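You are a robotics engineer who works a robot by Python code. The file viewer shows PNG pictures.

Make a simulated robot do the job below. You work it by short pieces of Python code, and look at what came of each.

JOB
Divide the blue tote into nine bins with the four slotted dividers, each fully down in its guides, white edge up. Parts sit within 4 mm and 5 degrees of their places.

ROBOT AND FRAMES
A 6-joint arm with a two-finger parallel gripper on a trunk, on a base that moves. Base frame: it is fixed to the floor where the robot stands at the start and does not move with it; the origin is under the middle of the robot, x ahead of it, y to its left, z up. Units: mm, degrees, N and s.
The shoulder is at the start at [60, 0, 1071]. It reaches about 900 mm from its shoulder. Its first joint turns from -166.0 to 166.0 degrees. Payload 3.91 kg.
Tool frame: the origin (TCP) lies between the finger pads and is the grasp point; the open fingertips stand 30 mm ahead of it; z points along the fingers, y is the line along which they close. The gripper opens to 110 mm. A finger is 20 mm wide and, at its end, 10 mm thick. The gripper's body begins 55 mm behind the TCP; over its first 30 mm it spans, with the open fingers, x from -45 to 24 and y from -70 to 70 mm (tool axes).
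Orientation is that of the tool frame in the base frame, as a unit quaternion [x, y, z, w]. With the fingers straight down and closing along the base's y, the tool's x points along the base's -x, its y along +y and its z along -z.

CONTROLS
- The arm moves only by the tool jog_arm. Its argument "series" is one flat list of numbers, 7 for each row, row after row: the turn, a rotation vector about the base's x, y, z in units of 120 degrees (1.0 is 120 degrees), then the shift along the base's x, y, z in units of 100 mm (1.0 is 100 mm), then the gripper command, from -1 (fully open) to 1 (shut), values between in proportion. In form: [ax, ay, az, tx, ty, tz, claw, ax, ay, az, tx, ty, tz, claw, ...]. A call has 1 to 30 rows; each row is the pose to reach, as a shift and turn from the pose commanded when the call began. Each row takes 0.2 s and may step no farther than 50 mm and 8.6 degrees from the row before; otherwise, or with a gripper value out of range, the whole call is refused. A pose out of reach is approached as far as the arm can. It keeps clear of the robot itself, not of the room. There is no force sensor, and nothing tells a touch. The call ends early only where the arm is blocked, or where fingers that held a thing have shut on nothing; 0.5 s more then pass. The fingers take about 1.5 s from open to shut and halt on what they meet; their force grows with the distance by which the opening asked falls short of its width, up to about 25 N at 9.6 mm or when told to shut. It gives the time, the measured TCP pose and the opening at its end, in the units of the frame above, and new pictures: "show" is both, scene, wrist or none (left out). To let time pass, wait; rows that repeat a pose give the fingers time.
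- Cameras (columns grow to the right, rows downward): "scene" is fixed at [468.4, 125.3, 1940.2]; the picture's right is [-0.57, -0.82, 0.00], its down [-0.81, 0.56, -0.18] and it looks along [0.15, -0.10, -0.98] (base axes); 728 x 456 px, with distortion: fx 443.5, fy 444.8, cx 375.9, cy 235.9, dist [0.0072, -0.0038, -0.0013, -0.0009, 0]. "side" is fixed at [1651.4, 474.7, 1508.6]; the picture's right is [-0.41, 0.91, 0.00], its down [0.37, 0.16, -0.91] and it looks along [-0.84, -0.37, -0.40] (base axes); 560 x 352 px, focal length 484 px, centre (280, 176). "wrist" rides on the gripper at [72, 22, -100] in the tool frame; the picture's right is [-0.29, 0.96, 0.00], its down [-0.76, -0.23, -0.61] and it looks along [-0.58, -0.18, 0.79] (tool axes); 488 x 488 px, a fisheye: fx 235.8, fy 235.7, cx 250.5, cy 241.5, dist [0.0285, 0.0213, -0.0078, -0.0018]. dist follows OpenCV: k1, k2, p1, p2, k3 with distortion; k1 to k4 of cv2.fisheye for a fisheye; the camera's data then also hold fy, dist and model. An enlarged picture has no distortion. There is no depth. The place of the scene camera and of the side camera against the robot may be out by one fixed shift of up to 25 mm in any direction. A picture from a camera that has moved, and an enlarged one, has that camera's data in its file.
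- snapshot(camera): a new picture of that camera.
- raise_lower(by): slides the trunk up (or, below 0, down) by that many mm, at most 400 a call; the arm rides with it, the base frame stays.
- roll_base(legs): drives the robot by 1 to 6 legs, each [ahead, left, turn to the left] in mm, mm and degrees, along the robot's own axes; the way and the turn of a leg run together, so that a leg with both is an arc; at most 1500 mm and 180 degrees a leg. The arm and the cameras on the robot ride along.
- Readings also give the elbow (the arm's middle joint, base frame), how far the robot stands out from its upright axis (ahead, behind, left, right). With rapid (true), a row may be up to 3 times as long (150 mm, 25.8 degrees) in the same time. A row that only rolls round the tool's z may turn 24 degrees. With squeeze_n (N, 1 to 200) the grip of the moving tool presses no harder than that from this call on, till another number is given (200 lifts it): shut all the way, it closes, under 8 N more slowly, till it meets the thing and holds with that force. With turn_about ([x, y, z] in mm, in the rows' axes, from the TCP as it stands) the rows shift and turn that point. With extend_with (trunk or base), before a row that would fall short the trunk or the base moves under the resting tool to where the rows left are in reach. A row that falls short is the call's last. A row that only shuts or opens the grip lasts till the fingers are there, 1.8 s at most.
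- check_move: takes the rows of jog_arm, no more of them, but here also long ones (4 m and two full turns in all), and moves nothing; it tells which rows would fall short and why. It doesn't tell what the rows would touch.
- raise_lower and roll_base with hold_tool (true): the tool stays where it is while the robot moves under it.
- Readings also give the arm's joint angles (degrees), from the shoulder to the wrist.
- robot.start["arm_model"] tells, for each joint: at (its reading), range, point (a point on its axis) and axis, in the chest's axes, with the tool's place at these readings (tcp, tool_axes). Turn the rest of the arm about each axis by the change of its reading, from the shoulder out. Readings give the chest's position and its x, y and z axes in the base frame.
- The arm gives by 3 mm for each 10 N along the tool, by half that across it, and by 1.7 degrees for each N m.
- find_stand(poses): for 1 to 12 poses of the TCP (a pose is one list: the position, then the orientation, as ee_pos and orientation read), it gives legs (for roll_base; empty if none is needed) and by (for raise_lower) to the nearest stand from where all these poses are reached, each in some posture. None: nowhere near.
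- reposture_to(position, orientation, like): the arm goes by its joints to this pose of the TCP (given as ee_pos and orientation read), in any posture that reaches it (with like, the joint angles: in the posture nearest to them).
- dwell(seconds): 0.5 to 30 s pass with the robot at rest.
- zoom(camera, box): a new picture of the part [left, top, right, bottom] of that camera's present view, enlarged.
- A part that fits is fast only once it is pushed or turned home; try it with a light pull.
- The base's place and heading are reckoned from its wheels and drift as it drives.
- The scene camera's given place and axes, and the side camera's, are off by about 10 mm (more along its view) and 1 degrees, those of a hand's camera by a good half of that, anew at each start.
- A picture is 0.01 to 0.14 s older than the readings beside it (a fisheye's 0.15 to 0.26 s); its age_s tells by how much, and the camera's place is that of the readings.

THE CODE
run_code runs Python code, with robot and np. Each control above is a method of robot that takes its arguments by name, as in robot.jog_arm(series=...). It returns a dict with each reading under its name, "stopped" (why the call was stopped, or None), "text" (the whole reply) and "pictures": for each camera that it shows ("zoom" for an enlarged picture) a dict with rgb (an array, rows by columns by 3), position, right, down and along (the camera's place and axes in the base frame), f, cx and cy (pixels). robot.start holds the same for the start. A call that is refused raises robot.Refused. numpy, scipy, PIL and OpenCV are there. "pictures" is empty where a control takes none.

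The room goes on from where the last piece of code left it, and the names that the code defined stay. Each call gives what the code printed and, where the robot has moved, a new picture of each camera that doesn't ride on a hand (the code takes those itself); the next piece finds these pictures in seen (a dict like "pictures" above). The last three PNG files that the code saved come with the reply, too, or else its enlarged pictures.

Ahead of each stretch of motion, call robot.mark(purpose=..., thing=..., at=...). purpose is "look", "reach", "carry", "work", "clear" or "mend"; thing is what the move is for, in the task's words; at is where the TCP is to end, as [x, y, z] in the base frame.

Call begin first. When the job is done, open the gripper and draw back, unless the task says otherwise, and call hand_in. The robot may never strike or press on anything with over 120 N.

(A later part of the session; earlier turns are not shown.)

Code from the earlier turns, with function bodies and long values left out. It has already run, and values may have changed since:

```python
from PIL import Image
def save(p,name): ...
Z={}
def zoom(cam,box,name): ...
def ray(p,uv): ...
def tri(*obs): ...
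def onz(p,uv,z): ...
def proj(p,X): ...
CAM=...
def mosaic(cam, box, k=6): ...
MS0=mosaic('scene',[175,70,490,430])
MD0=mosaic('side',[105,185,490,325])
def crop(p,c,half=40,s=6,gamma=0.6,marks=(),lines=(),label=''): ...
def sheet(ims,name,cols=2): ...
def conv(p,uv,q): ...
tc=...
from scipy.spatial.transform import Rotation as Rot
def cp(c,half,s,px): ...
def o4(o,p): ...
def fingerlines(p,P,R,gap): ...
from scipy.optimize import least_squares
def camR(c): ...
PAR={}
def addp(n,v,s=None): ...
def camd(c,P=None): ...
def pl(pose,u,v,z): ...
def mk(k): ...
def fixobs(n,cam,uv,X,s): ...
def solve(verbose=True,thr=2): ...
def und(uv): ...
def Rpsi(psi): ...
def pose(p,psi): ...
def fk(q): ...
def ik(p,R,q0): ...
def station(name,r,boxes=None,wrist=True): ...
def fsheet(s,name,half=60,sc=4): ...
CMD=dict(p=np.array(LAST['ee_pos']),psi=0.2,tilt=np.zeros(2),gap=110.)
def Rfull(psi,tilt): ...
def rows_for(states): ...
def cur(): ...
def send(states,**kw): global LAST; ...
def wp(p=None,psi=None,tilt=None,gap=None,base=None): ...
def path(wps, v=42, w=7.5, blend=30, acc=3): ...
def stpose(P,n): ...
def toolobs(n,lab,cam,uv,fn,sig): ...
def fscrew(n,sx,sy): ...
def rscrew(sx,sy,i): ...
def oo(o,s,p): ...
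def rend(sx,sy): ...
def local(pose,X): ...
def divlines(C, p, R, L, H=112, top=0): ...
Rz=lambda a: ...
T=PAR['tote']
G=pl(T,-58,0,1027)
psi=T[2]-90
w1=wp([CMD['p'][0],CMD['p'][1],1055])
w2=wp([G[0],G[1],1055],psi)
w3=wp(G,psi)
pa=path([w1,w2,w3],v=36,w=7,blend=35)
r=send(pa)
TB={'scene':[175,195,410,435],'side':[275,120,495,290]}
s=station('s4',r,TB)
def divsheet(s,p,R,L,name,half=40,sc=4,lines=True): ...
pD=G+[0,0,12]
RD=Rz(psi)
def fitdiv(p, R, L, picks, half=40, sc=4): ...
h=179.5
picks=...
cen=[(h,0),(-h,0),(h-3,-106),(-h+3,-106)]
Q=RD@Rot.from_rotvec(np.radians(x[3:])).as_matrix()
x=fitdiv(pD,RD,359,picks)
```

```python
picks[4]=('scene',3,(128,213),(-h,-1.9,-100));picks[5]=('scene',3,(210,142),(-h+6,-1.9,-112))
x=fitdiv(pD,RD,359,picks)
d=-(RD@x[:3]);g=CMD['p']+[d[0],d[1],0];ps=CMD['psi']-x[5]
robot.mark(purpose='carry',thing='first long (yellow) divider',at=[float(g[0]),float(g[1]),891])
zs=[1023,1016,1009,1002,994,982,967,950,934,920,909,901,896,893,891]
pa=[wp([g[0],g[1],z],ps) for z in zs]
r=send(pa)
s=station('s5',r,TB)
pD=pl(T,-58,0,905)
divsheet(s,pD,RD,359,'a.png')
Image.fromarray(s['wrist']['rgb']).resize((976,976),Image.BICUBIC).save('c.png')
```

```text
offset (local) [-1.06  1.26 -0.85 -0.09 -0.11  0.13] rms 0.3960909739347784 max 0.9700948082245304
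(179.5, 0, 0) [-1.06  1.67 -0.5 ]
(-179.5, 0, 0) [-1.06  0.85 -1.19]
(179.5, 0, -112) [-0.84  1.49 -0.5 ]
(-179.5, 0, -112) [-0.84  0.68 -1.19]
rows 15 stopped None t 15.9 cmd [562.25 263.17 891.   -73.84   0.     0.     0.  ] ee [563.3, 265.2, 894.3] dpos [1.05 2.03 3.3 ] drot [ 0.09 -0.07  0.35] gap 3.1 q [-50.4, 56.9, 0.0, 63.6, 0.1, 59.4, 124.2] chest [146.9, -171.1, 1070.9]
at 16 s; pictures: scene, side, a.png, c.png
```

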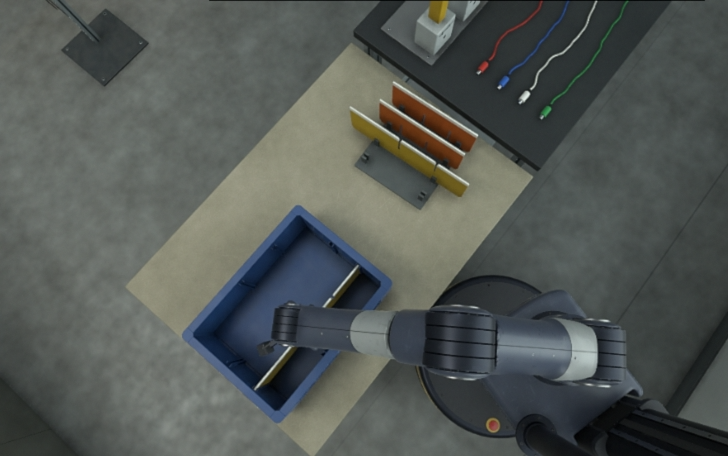

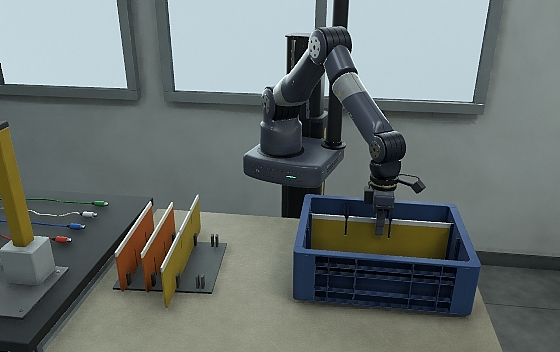

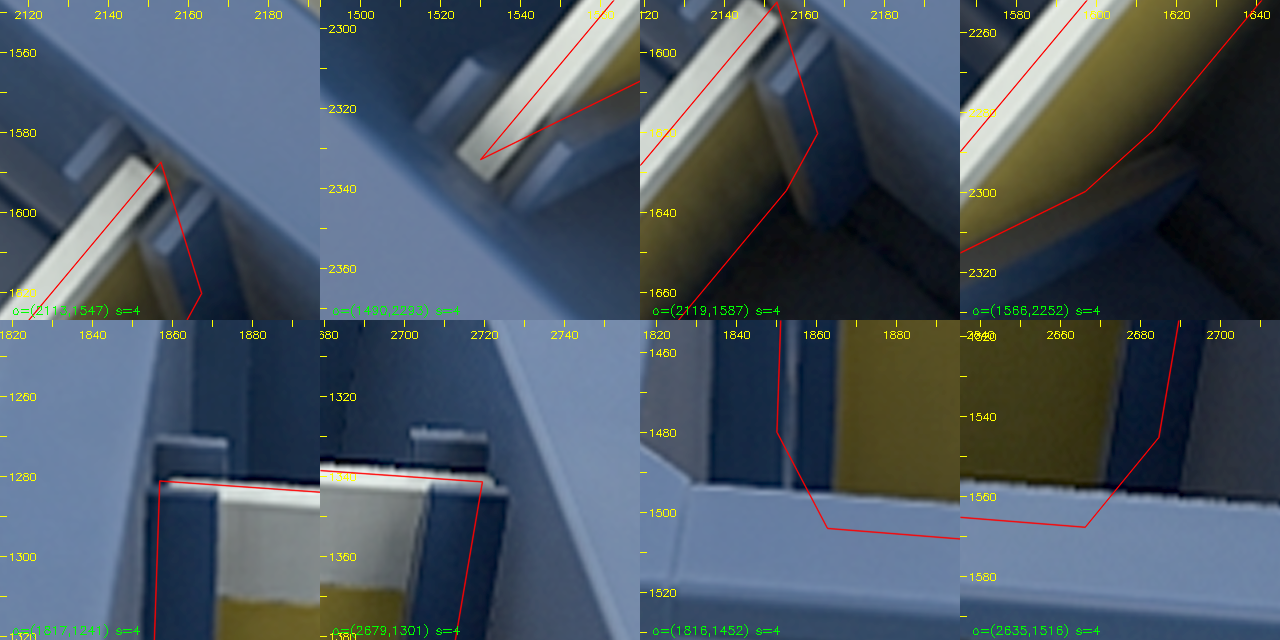

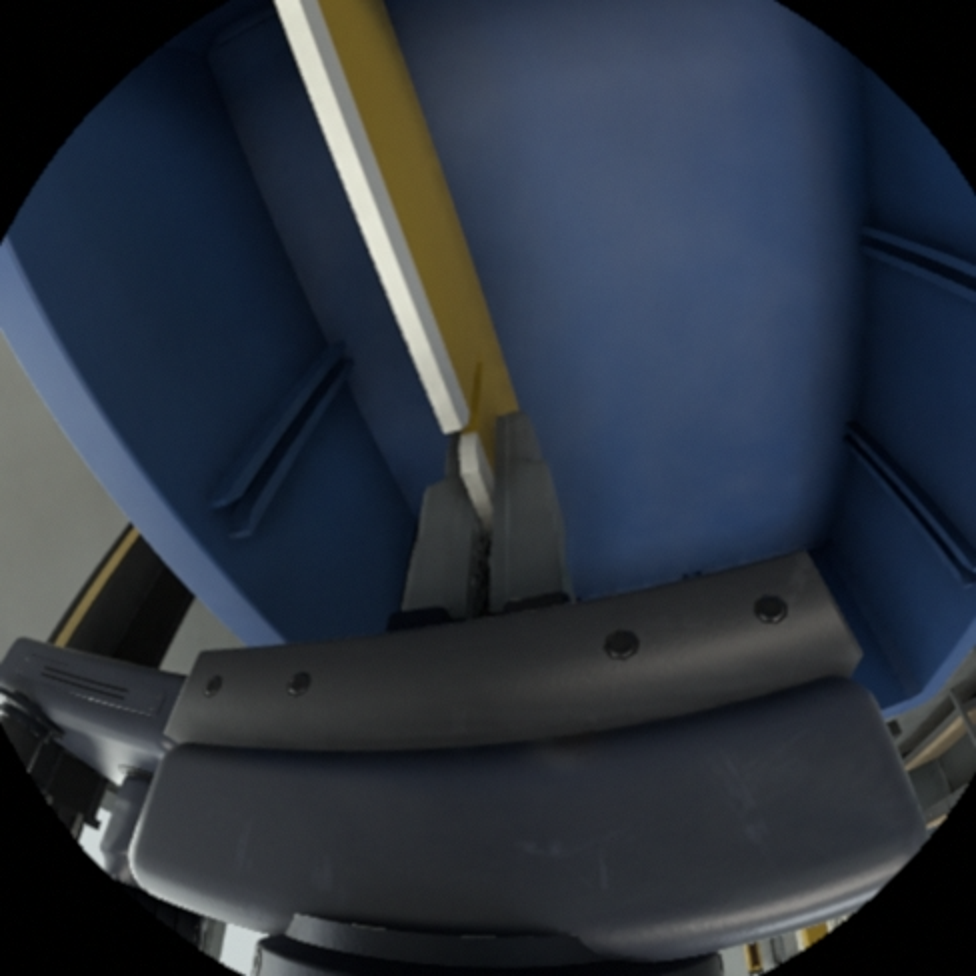

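```python
CS=camd('scene');mk_=[]
for d,us,z in[('Y1',(85,-25),897),('Y2',(-85,25),897),('O1',(58,-24),841),('O2',(-58,24),841)]:
    mk_+=[proj(CS,pl(PAR[d],u,0,z)) for u in us]
sheet([crop(MS0,(2450,880),460,1,0.8,marks=mk_)],'c.png',1)
Y=PAR['Y2']
robot.mark(purpose='clear',thing='first long (yellow) divider',at=[float(CMD['p'][0]),float(CMD['p'][1]),894])
r=send([wp(gap=36)])
robot.mark(purpose='reach',thing='second long (yellow) divider',at=[float(Y[0]),float(Y[1]),885])
off=np.array([-.5,-.5]);psi=Y[2]-180-0.15
pa=path([wp([CMD['p'][0],CMD['p'][1],1000]),wp([*(Y[:2]+off),1000],psi),wp([*(Y[:2]+off),885],psi)],blend=40)
r=send(pa)
RB={'scene':[325,75,490,230],'side':[105,150,245,325]}
s=station('s6',r,RB)
def tipsheet(s,name): sheet([crop(s[c],proj(camd(c),s['P']+s['R']@[0,0,-20]),200,2,lines=fingerlines(camd(c),s['P'],s['R'],s['gap']+2)) for c in CAM],name,2)
tipsheet(s,'a.png')
Image.fromarray(s['wrist']['rgb']).resize((976,976),Image.BICUBIC).save('b.png')
print(local(Y,s['P']))
```

```text
rows 1 stopped None t 16.7 cmd [562.25 263.17 891.   -73.84   0.     0.    36.  ] ee [563.1, 266.4, 892.5] dpos [0.85 3.23 1.5 ] drot [ 0.09 -0.07  0.35] gap 36.6 q [-50.5, 57.0, 0.0, 63.6, 0.1, 59.3, 124.3] chest [147.1, -170.8, 1070.8]
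rows 19 stopped None t 21.0 cmd [ 794.01 -177.68  885.   -159.59    0.      0.     36.  ] ee [792.3, -177.0, 883.6] dpos [-1.71  0.68 -1.4 ] drot [-0.25  0.07 -0.02] gap 36.6 q [0.7, 60.9, 0.0, 57.1, -0.2, 62.0, 159.2] chest [147.6, -172.0, 1071.4]
[ -2.     0.94 883.6 ]
at 21 s; pictures: scene, side, c.png, a.png, b.png
```

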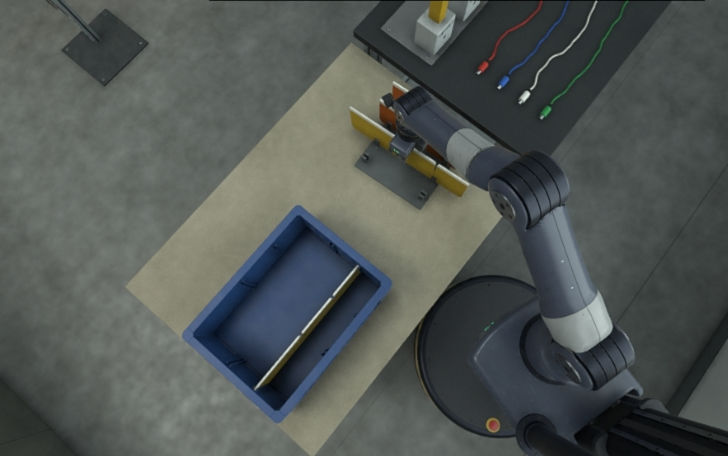

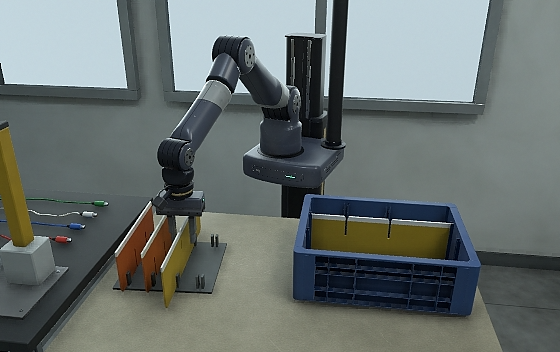

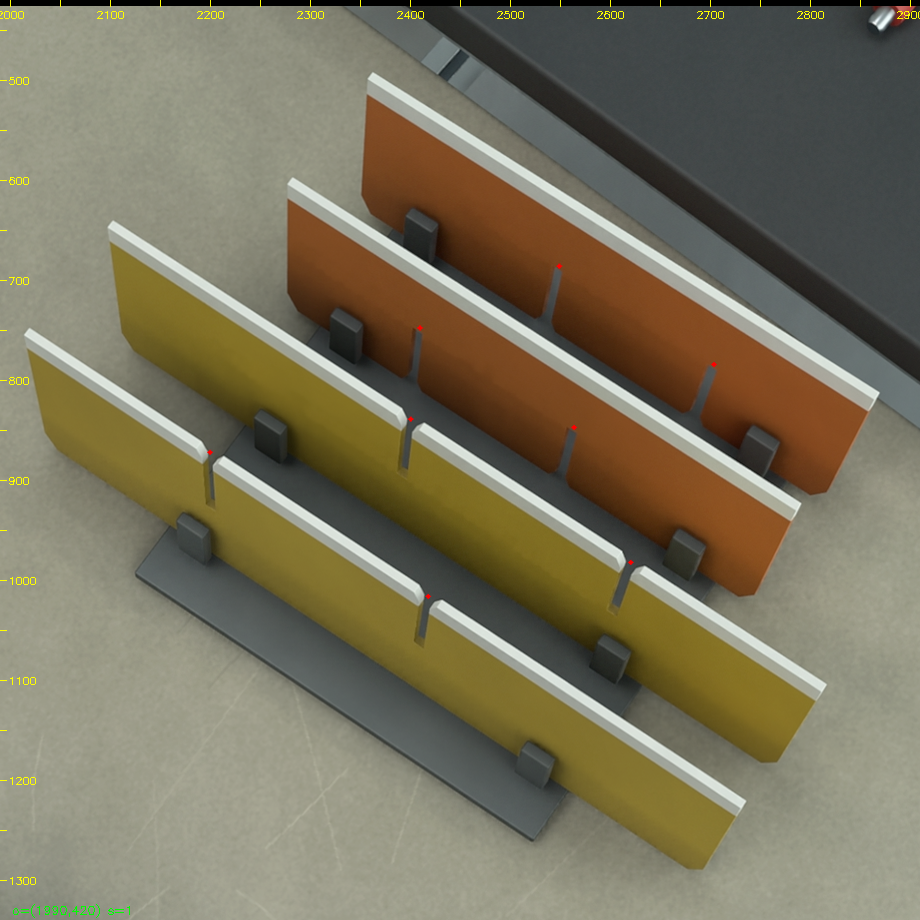

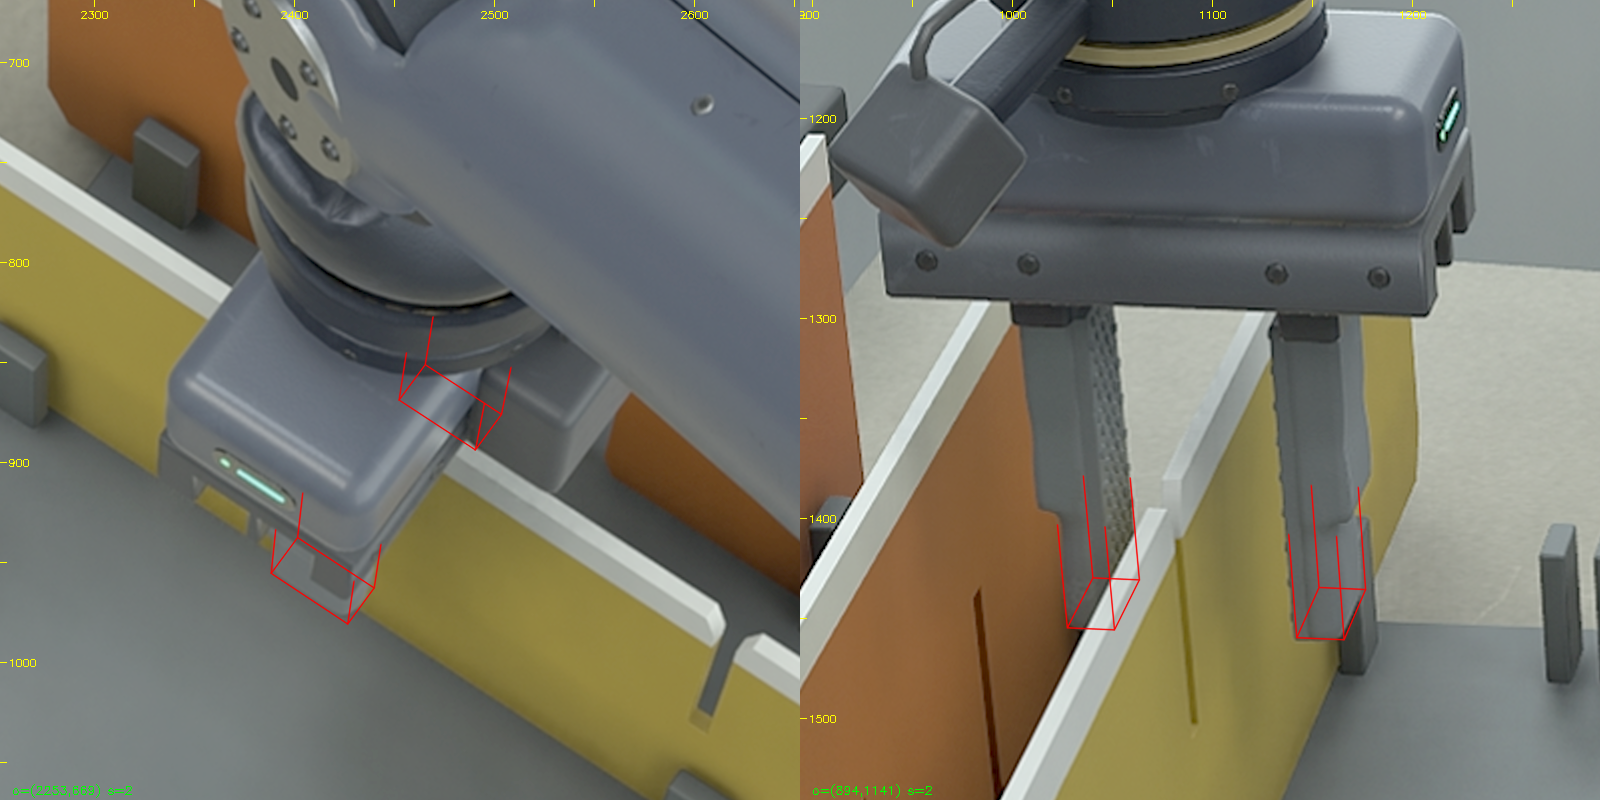

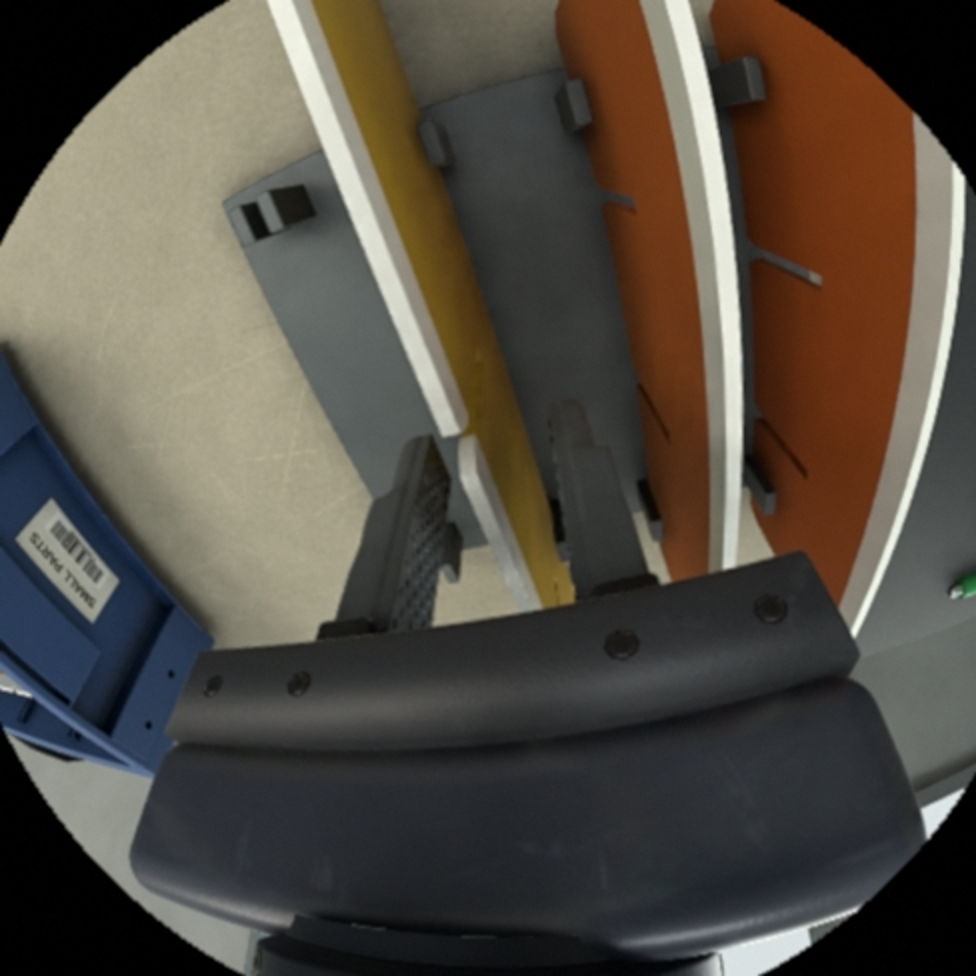

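```python
r=send([wp(gap=0)])
assert 1.5<r['finger_gap']<6
G=pl(T,24,0,1027);psi=T[2]-90;g=G+[-1,-1.2,0]
robot.mark(purpose='carry',thing='second long (yellow) divider',at=[float(G[0]),float(G[1]),891])
pa=path([wp([CMD['p'][0],CMD['p'][1],1055]),wp([g[0],g[1],1055],psi-.15),wp(g,psi-.15)],v=36,w=7,blend=35)
r=send(pa)
s=station('s7',r,TB)
pD=G+[0,0,12];RD=Rz(psi)
divsheet(s,pD,RD,359,'a.png')
Image.fromarray(s['wrist']['rgb']).resize((976,976),Image.BICUBIC).save('c.png')
def totesheet(s,name):
    ims=[]
    for c in CAM:
        for k in tc:
            m=[proj(camd(c),mk(k+' '+n)(PAR)) for n in 'SL'];ims.append(crop(s[c],(m[0]+m[1])/2,30,5,marks=m,label=k))
    sheet(ims,name,4)
totesheet(s,'b.png')
```

```text
rows 1 stopped None t 21.7 cmd [ 794.01 -177.68  885.   -159.59    0.      0.      0.  ] ee [793.4, -177.0, 883.7] dpos [-0.61  0.68 -1.3 ] drot [-0.25  0.07 -0.02] gap 3.2 q [0.7, 61.1, 0.0, 56.9, -0.2, 62.1, 159.2] chest [147.7, -172.0, 1071.4]
rows 21 stopped None t 26.3 cmd [ 640.87  286.34 1027.    -73.86    0.      0.      0.  ] ee [641.4, 288.2, 1026.8] dpos [ 0.53  1.86 -0.2 ] drot [-0.16 -0.02 -0.04] gap 3.1 q [-46.3, 59.5, 0.0, 33.8, 0.0, 86.8, 120.5] chest [148.2, -169.5, 1071.3]
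at 26 s; pictures: scene, side, a.png, c.png, b.png
```

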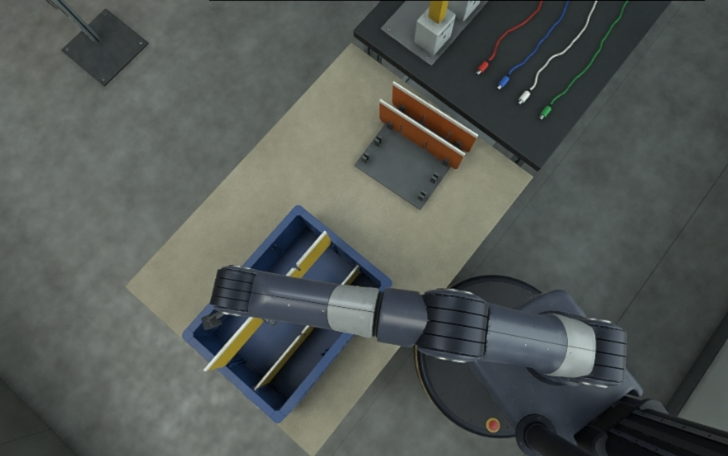

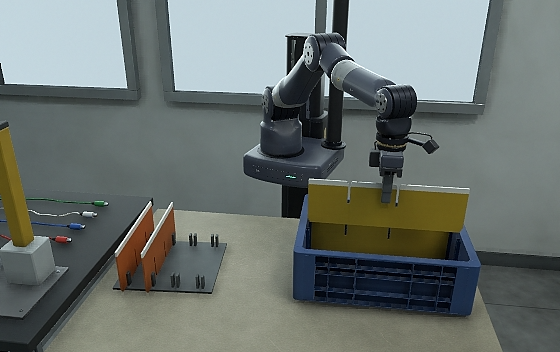

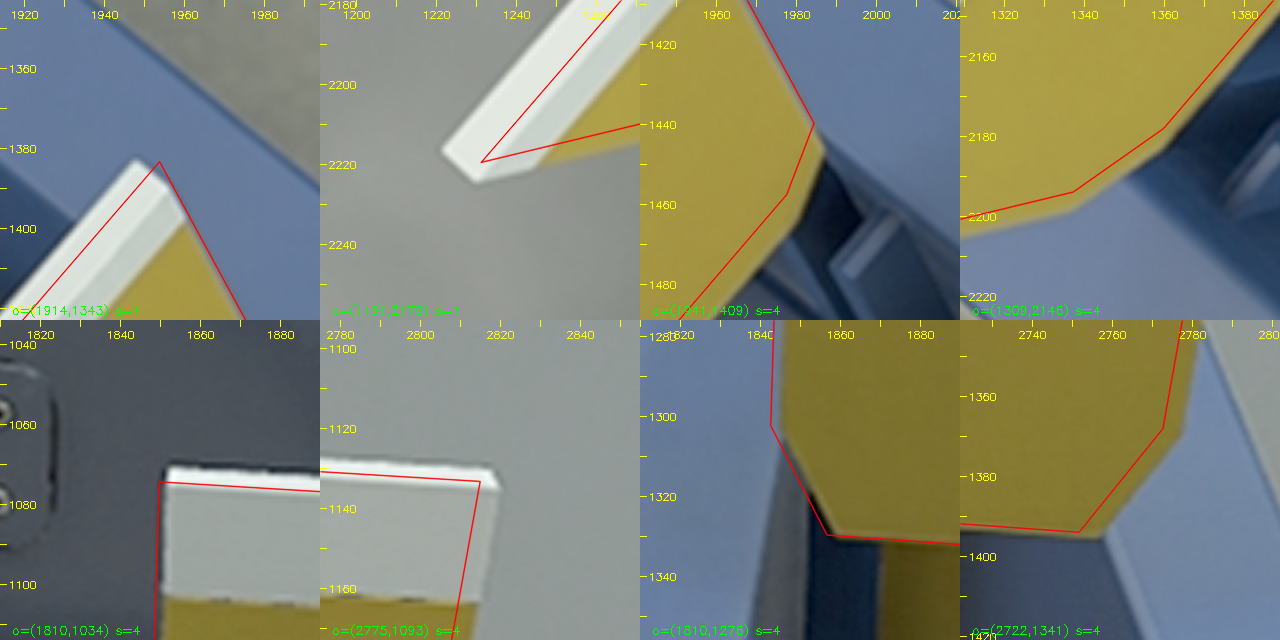

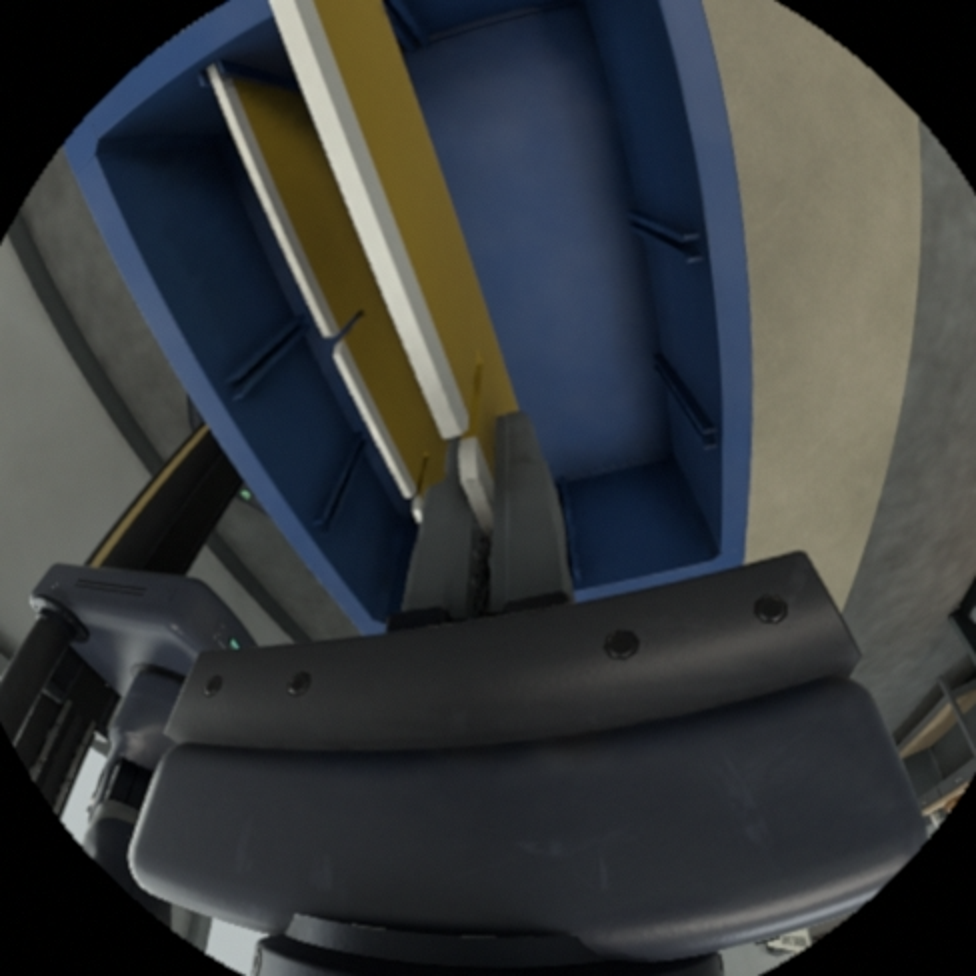

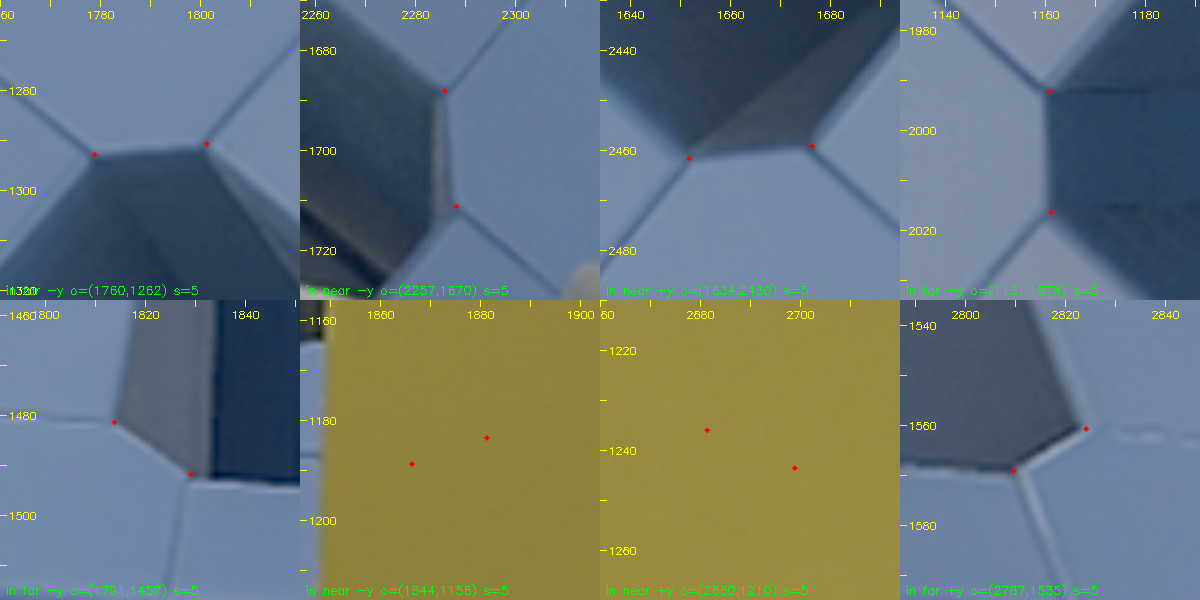

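```python
h=179.5
x=fitdiv(pD,RD,359,[('scene',0,(151.5,173.5),(h,0,0)),('scene',1,(138,166),(-h,0,0)),('scene',2,(185,149),(h,-1.9,-100)),('scene',2,(157,222),(h-6,-1.9,-112)),('scene',3,(113,212),(-h,-1.9,-100)),('scene',3,(207,147),(-h+6,-1.9,-112)),
('side',0,(167,155),(h,0,0)),('side',1,(176,159),(-h,0,0)),('side',2,(141,111),(h,1.9,-100)),('side',2,(196,218),(h-6,1.9,-112)),('side',3,(222,113),(-h,1.9,-100)),('side',3,(141,218),(-h+6,1.9,-112))])
assert np.abs(x[:3]).max()<2.5 and np.abs(x[3:]).max()<.6
d=-(RD@x[:3]);g=CMD['p']+[d[0],d[1],0];ps=CMD['psi']-x[5]*.7
dz=-x[2]-.85
pa=[wp([g[0],g[1]-min(1,(1027-z)/100),z+dz],ps) for z in zs]
r=send(pa)
s=station('s8',r,TB)
pD=pl(T,24,0,905)
divsheet(s,pD,RD,359,'a.png')
Image.fromarray(s['wrist']['rgb']).resize((976,976),Image.BICUBIC).save('c.png')
```

```text
offset (local) [-1.07  0.36  0.56 -0.26  0.07 -0.19] rms 0.4469895473847631 max 1.0326830724684442
(179.5, 0, 0) [-1.07 -0.24  0.36]
(-179.5, 0, 0) [-1.07  0.96  0.77]
(179.5, 0, -112) [-1.21 -0.75  0.36]
(-179.5, 0, -112) [-1.2   0.45  0.78]
rows 15 stopped None t 29.5 cmd [640.83 284.21 889.59 -73.72   0.     0.     0.  ] ee [641.6, 286.7, 892.2] dpos [0.77 2.49 2.61] drot [-0.09  0.07 -0.11] gap 3.1 q [-46.1, 67.4, 0.0, 42.3, -0.1, 70.4, 120.3] chest [148.2, -169.5, 1071.3]
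at 30 s; pictures: scene, side, a.png, c.png
```

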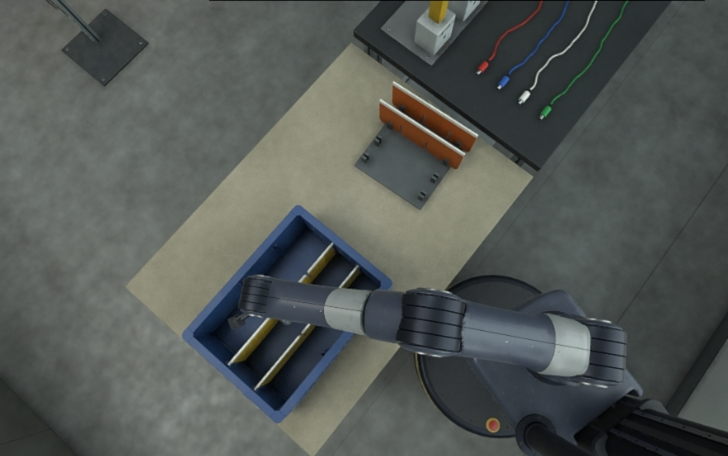

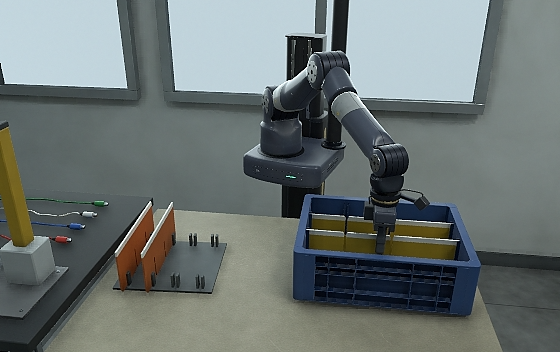

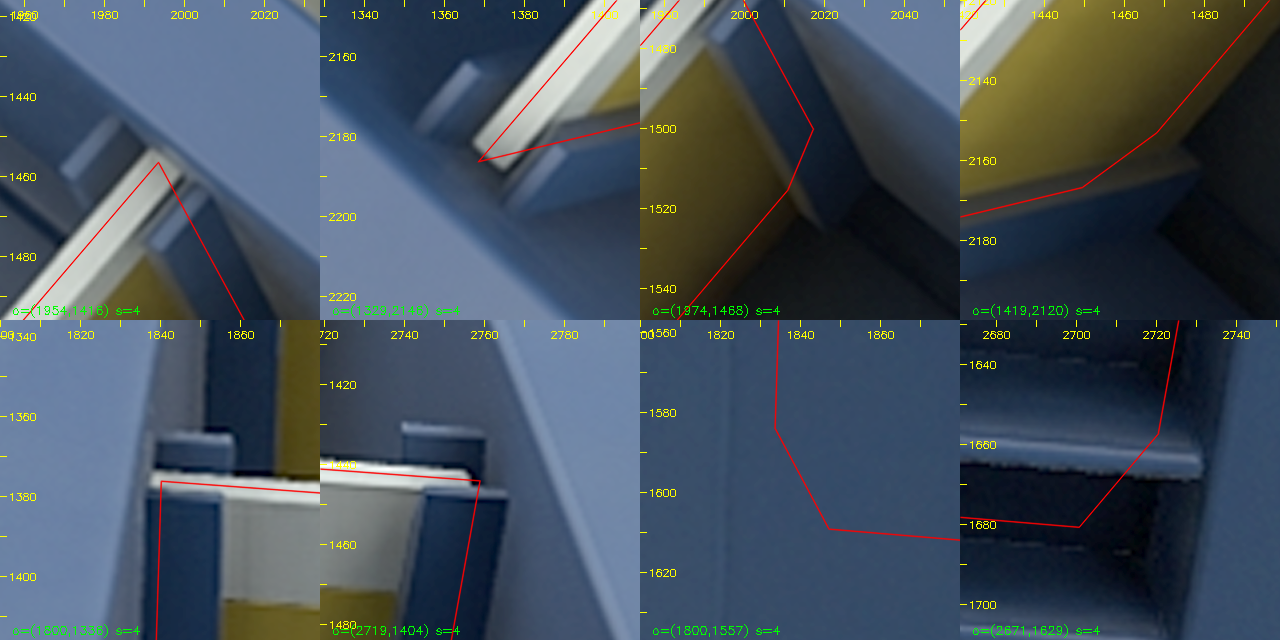

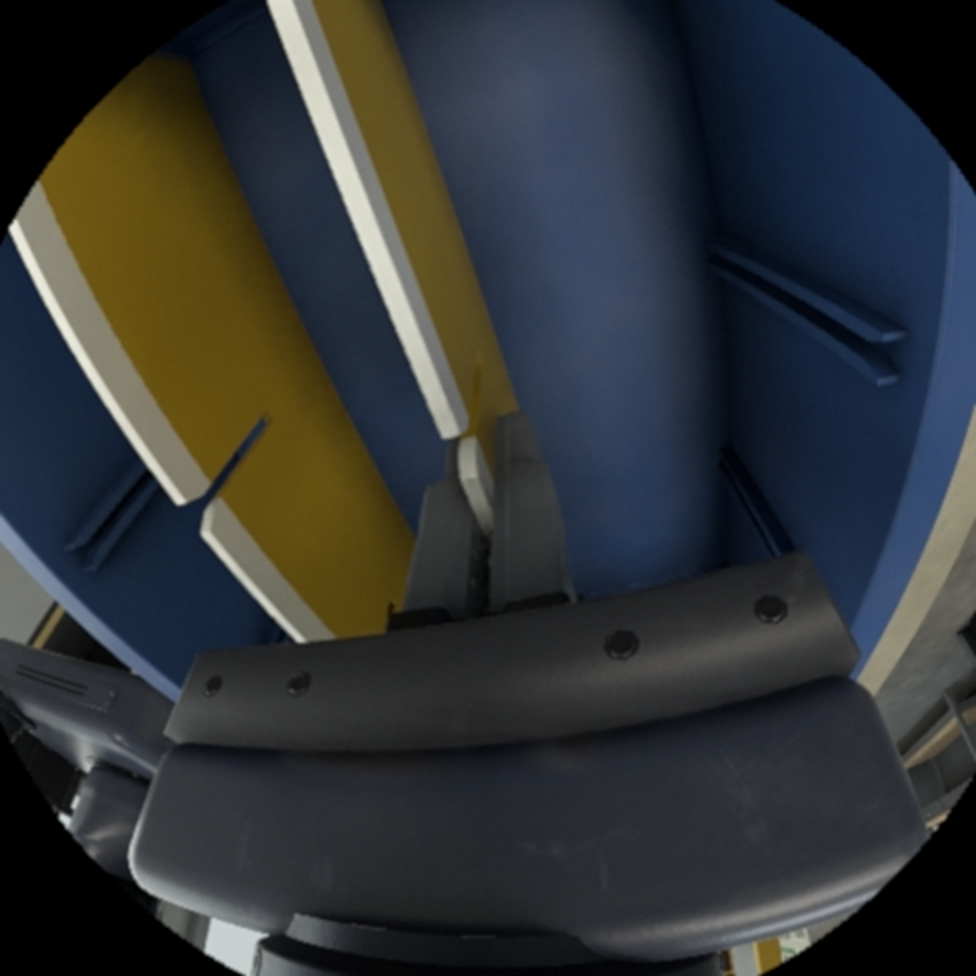

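```python
Y=PAR['O1']
robot.mark(purpose='clear',thing='second long (yellow) divider',at=[float(CMD['p'][0]),float(CMD['p'][1]),892])
r=send([wp(gap=36)])
robot.mark(purpose='reach',thing='first short (orange) divider',at=[float(Y[0]),float(Y[1]),885])
off=np.array([0.3,-.5]);psi=Y[2]-180
pa=path([wp([CMD['p'][0],CMD['p'][1],1000]),wp([*(Y[:2]+off),1000],psi),wp([*(Y[:2]+off),886],psi)],blend=40)
r=send(pa)
s=station('s9',r,{'scene':[175,75,490,435],'side':[105,150,495,325]})
tipsheet(s,'a.png')
Image.fromarray(s['wrist']['rgb']).resize((976,976),Image.BICUBIC).save('b.png')
print(local(Y,s['P']))
sheet([crop(s[c],proj(camd(c),pl(T,u,v,903)),40,4,.8,marks=[proj(camd(c),pl(T,u,v,905)),proj(camd(c),pl(T,u+2,v,897))]) for c in CAM for u in(24,-58) for v in(-85,25)],'c.png',4)
```

```text
rows 1 stopped None t 30.3 cmd [640.83 284.21 889.59 -73.72   0.     0.    36.  ] ee [639.8, 284.3, 889.9] dpos [-1.03  0.09  0.31] drot [-0.11  0.23 -0.11] gap 36.3 q [-46.1, 67.4, 0.0, 42.5, -0.1, 70.3, 120.3] chest [148.3, -169.5, 1071.3]
rows 20 stopped None t 34.7 cmd [ 815.9  -233.83  886.   -159.42    0.      0.     36.  ] ee [816.2, -235.6, 886.3] dpos [ 0.3  -1.77  0.3 ] drot [-0.04  0.23  0.27] gap 36.3 q [6.2, 64.8, 0.0, 48.5, 0.0, 66.8, 153.3] chest [148.1, -172.6, 1070.5]
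[ -0.23  -2.33 886.3 ]
at 35 s; pictures: scene, side, a.png, b.png, c.png
```

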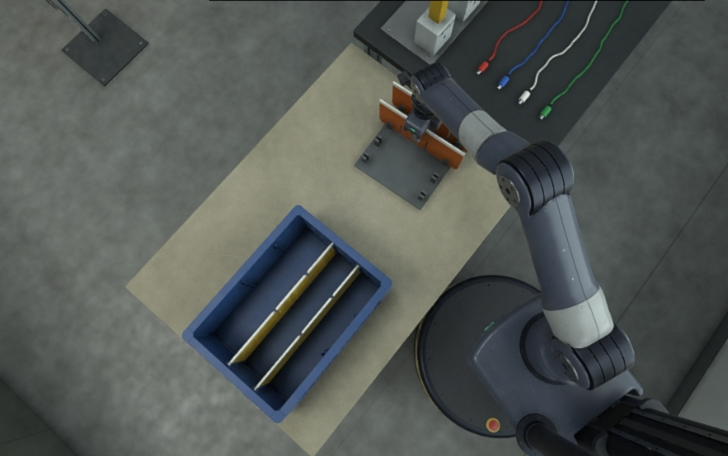

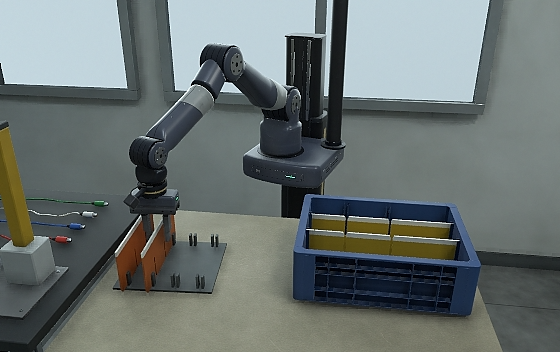

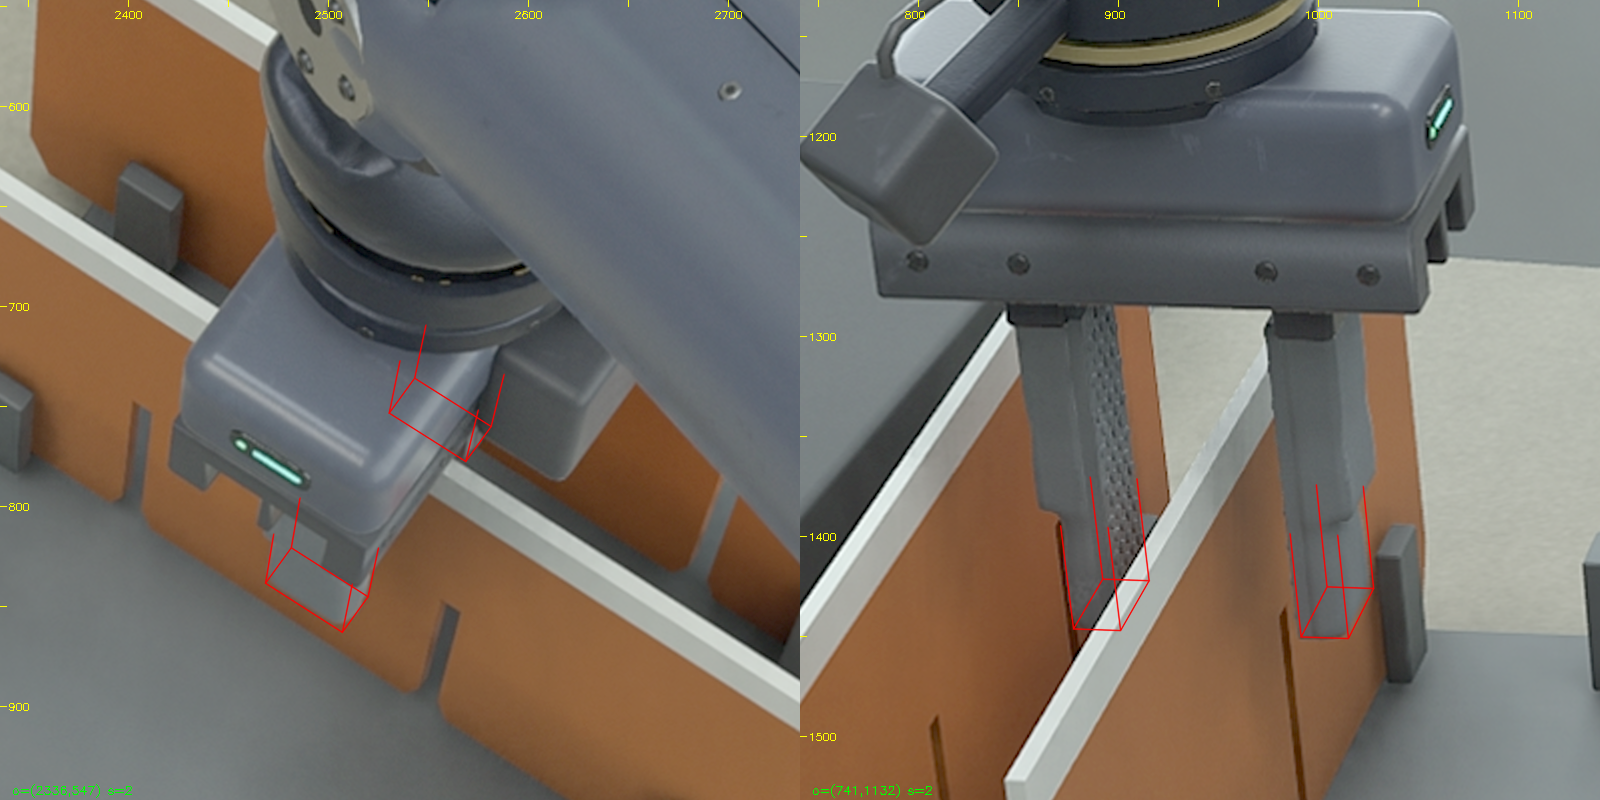

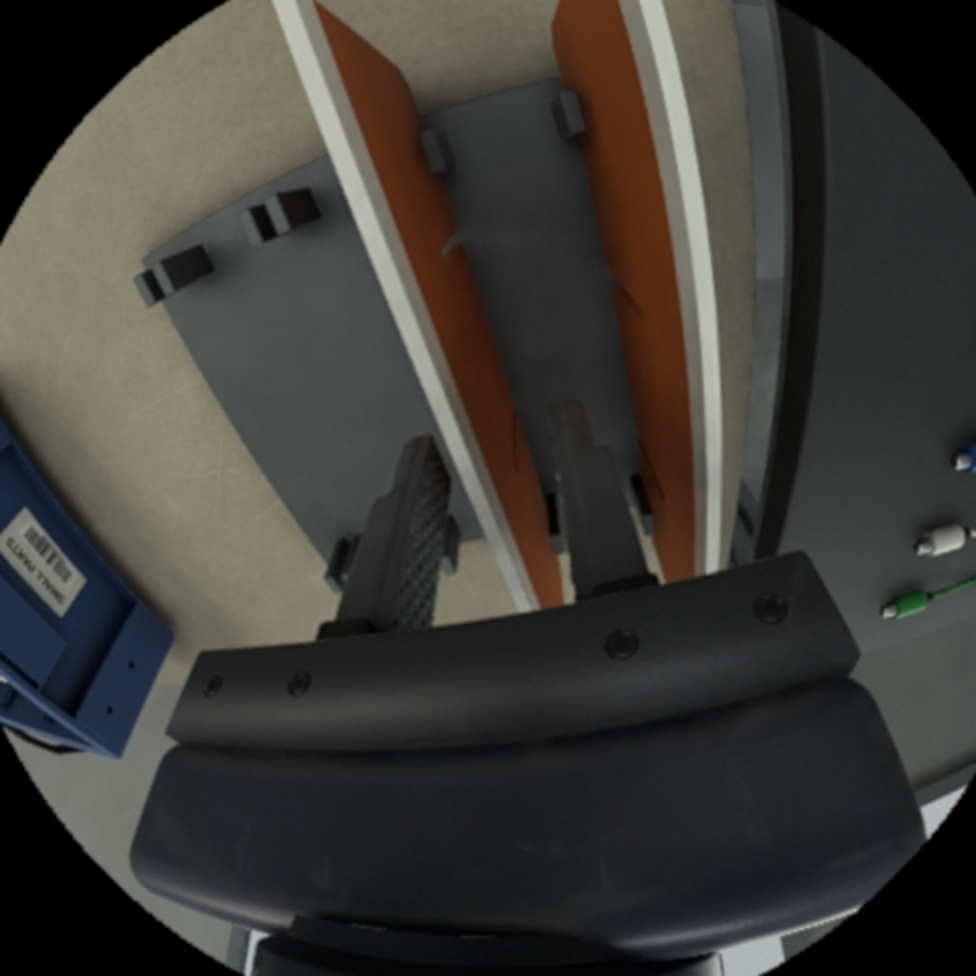

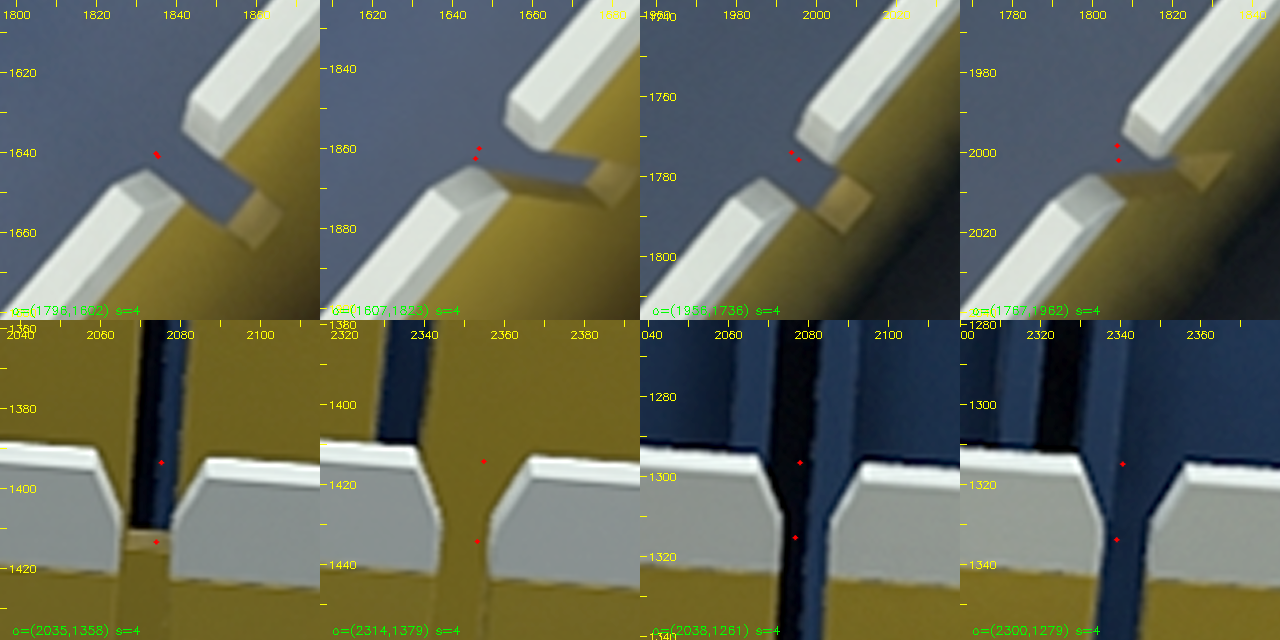

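```python
g=CMD['p']+Rz(Y[2])@[0,1.2,-1]
r=send([wp(g,gap=24),wp(g,gap=0)])
assert 1.5<r['finger_gap']<6
G=pl(T,0,25,1027);psi=T[2];g=G+[-.3,-1.2,0]
robot.mark(purpose='carry',thing='first short (orange) divider',at=[float(G[0]),float(G[1]),891])
pa=path([wp([CMD['p'][0],CMD['p'][1],1050]),wp([g[0],g[1],1050],psi),wp(g,psi)],v=38,w=8.1,blend=30)
print(len(pa),robot.check_move(series=rows_for(pa))['text'])
r=send(pa)
s=station('s10',r,TB)
pD=G+[0,0,12];RD=Rz(psi)
divsheet(s,pD,RD,257,'a.png')
Image.fromarray(s['wrist']['rgb']).resize((976,976),Image.BICUBIC).save('c.png')
totesheet(s,'b.png')
```

```text
rows 2 stopped None t 35.5 cmd [ 815.47 -232.71  885.   -159.42    0.      0.      0.  ] ee [816.6, -233.2, 884.5] dpos [ 1.13 -0.49 -0.5 ] drot [-0.06  0.34  0.27] gap 3.2 q [6.0, 64.9, 0.0, 48.6, 0.0, 66.6, 153.5] chest [148.1, -172.6, 1070.5]
28 every row is in reach
rows 28 stopped None t 41.7 cmd [ 611.52  303.6  1027.     16.29    0.      0.      0.  ] ee [612.0, 304.5, 1028.0] dpos [0.48 0.9  1.  ] drot [0.23 0.03 0.15] gap 3.2 q [-49.2, 57.6, 0.0, 37.2, 0.1, 85.0, 33.0] chest [147.1, -171.6, 1070.9]
at 42 s; pictures: scene, side, a.png, c.png, b.png
```

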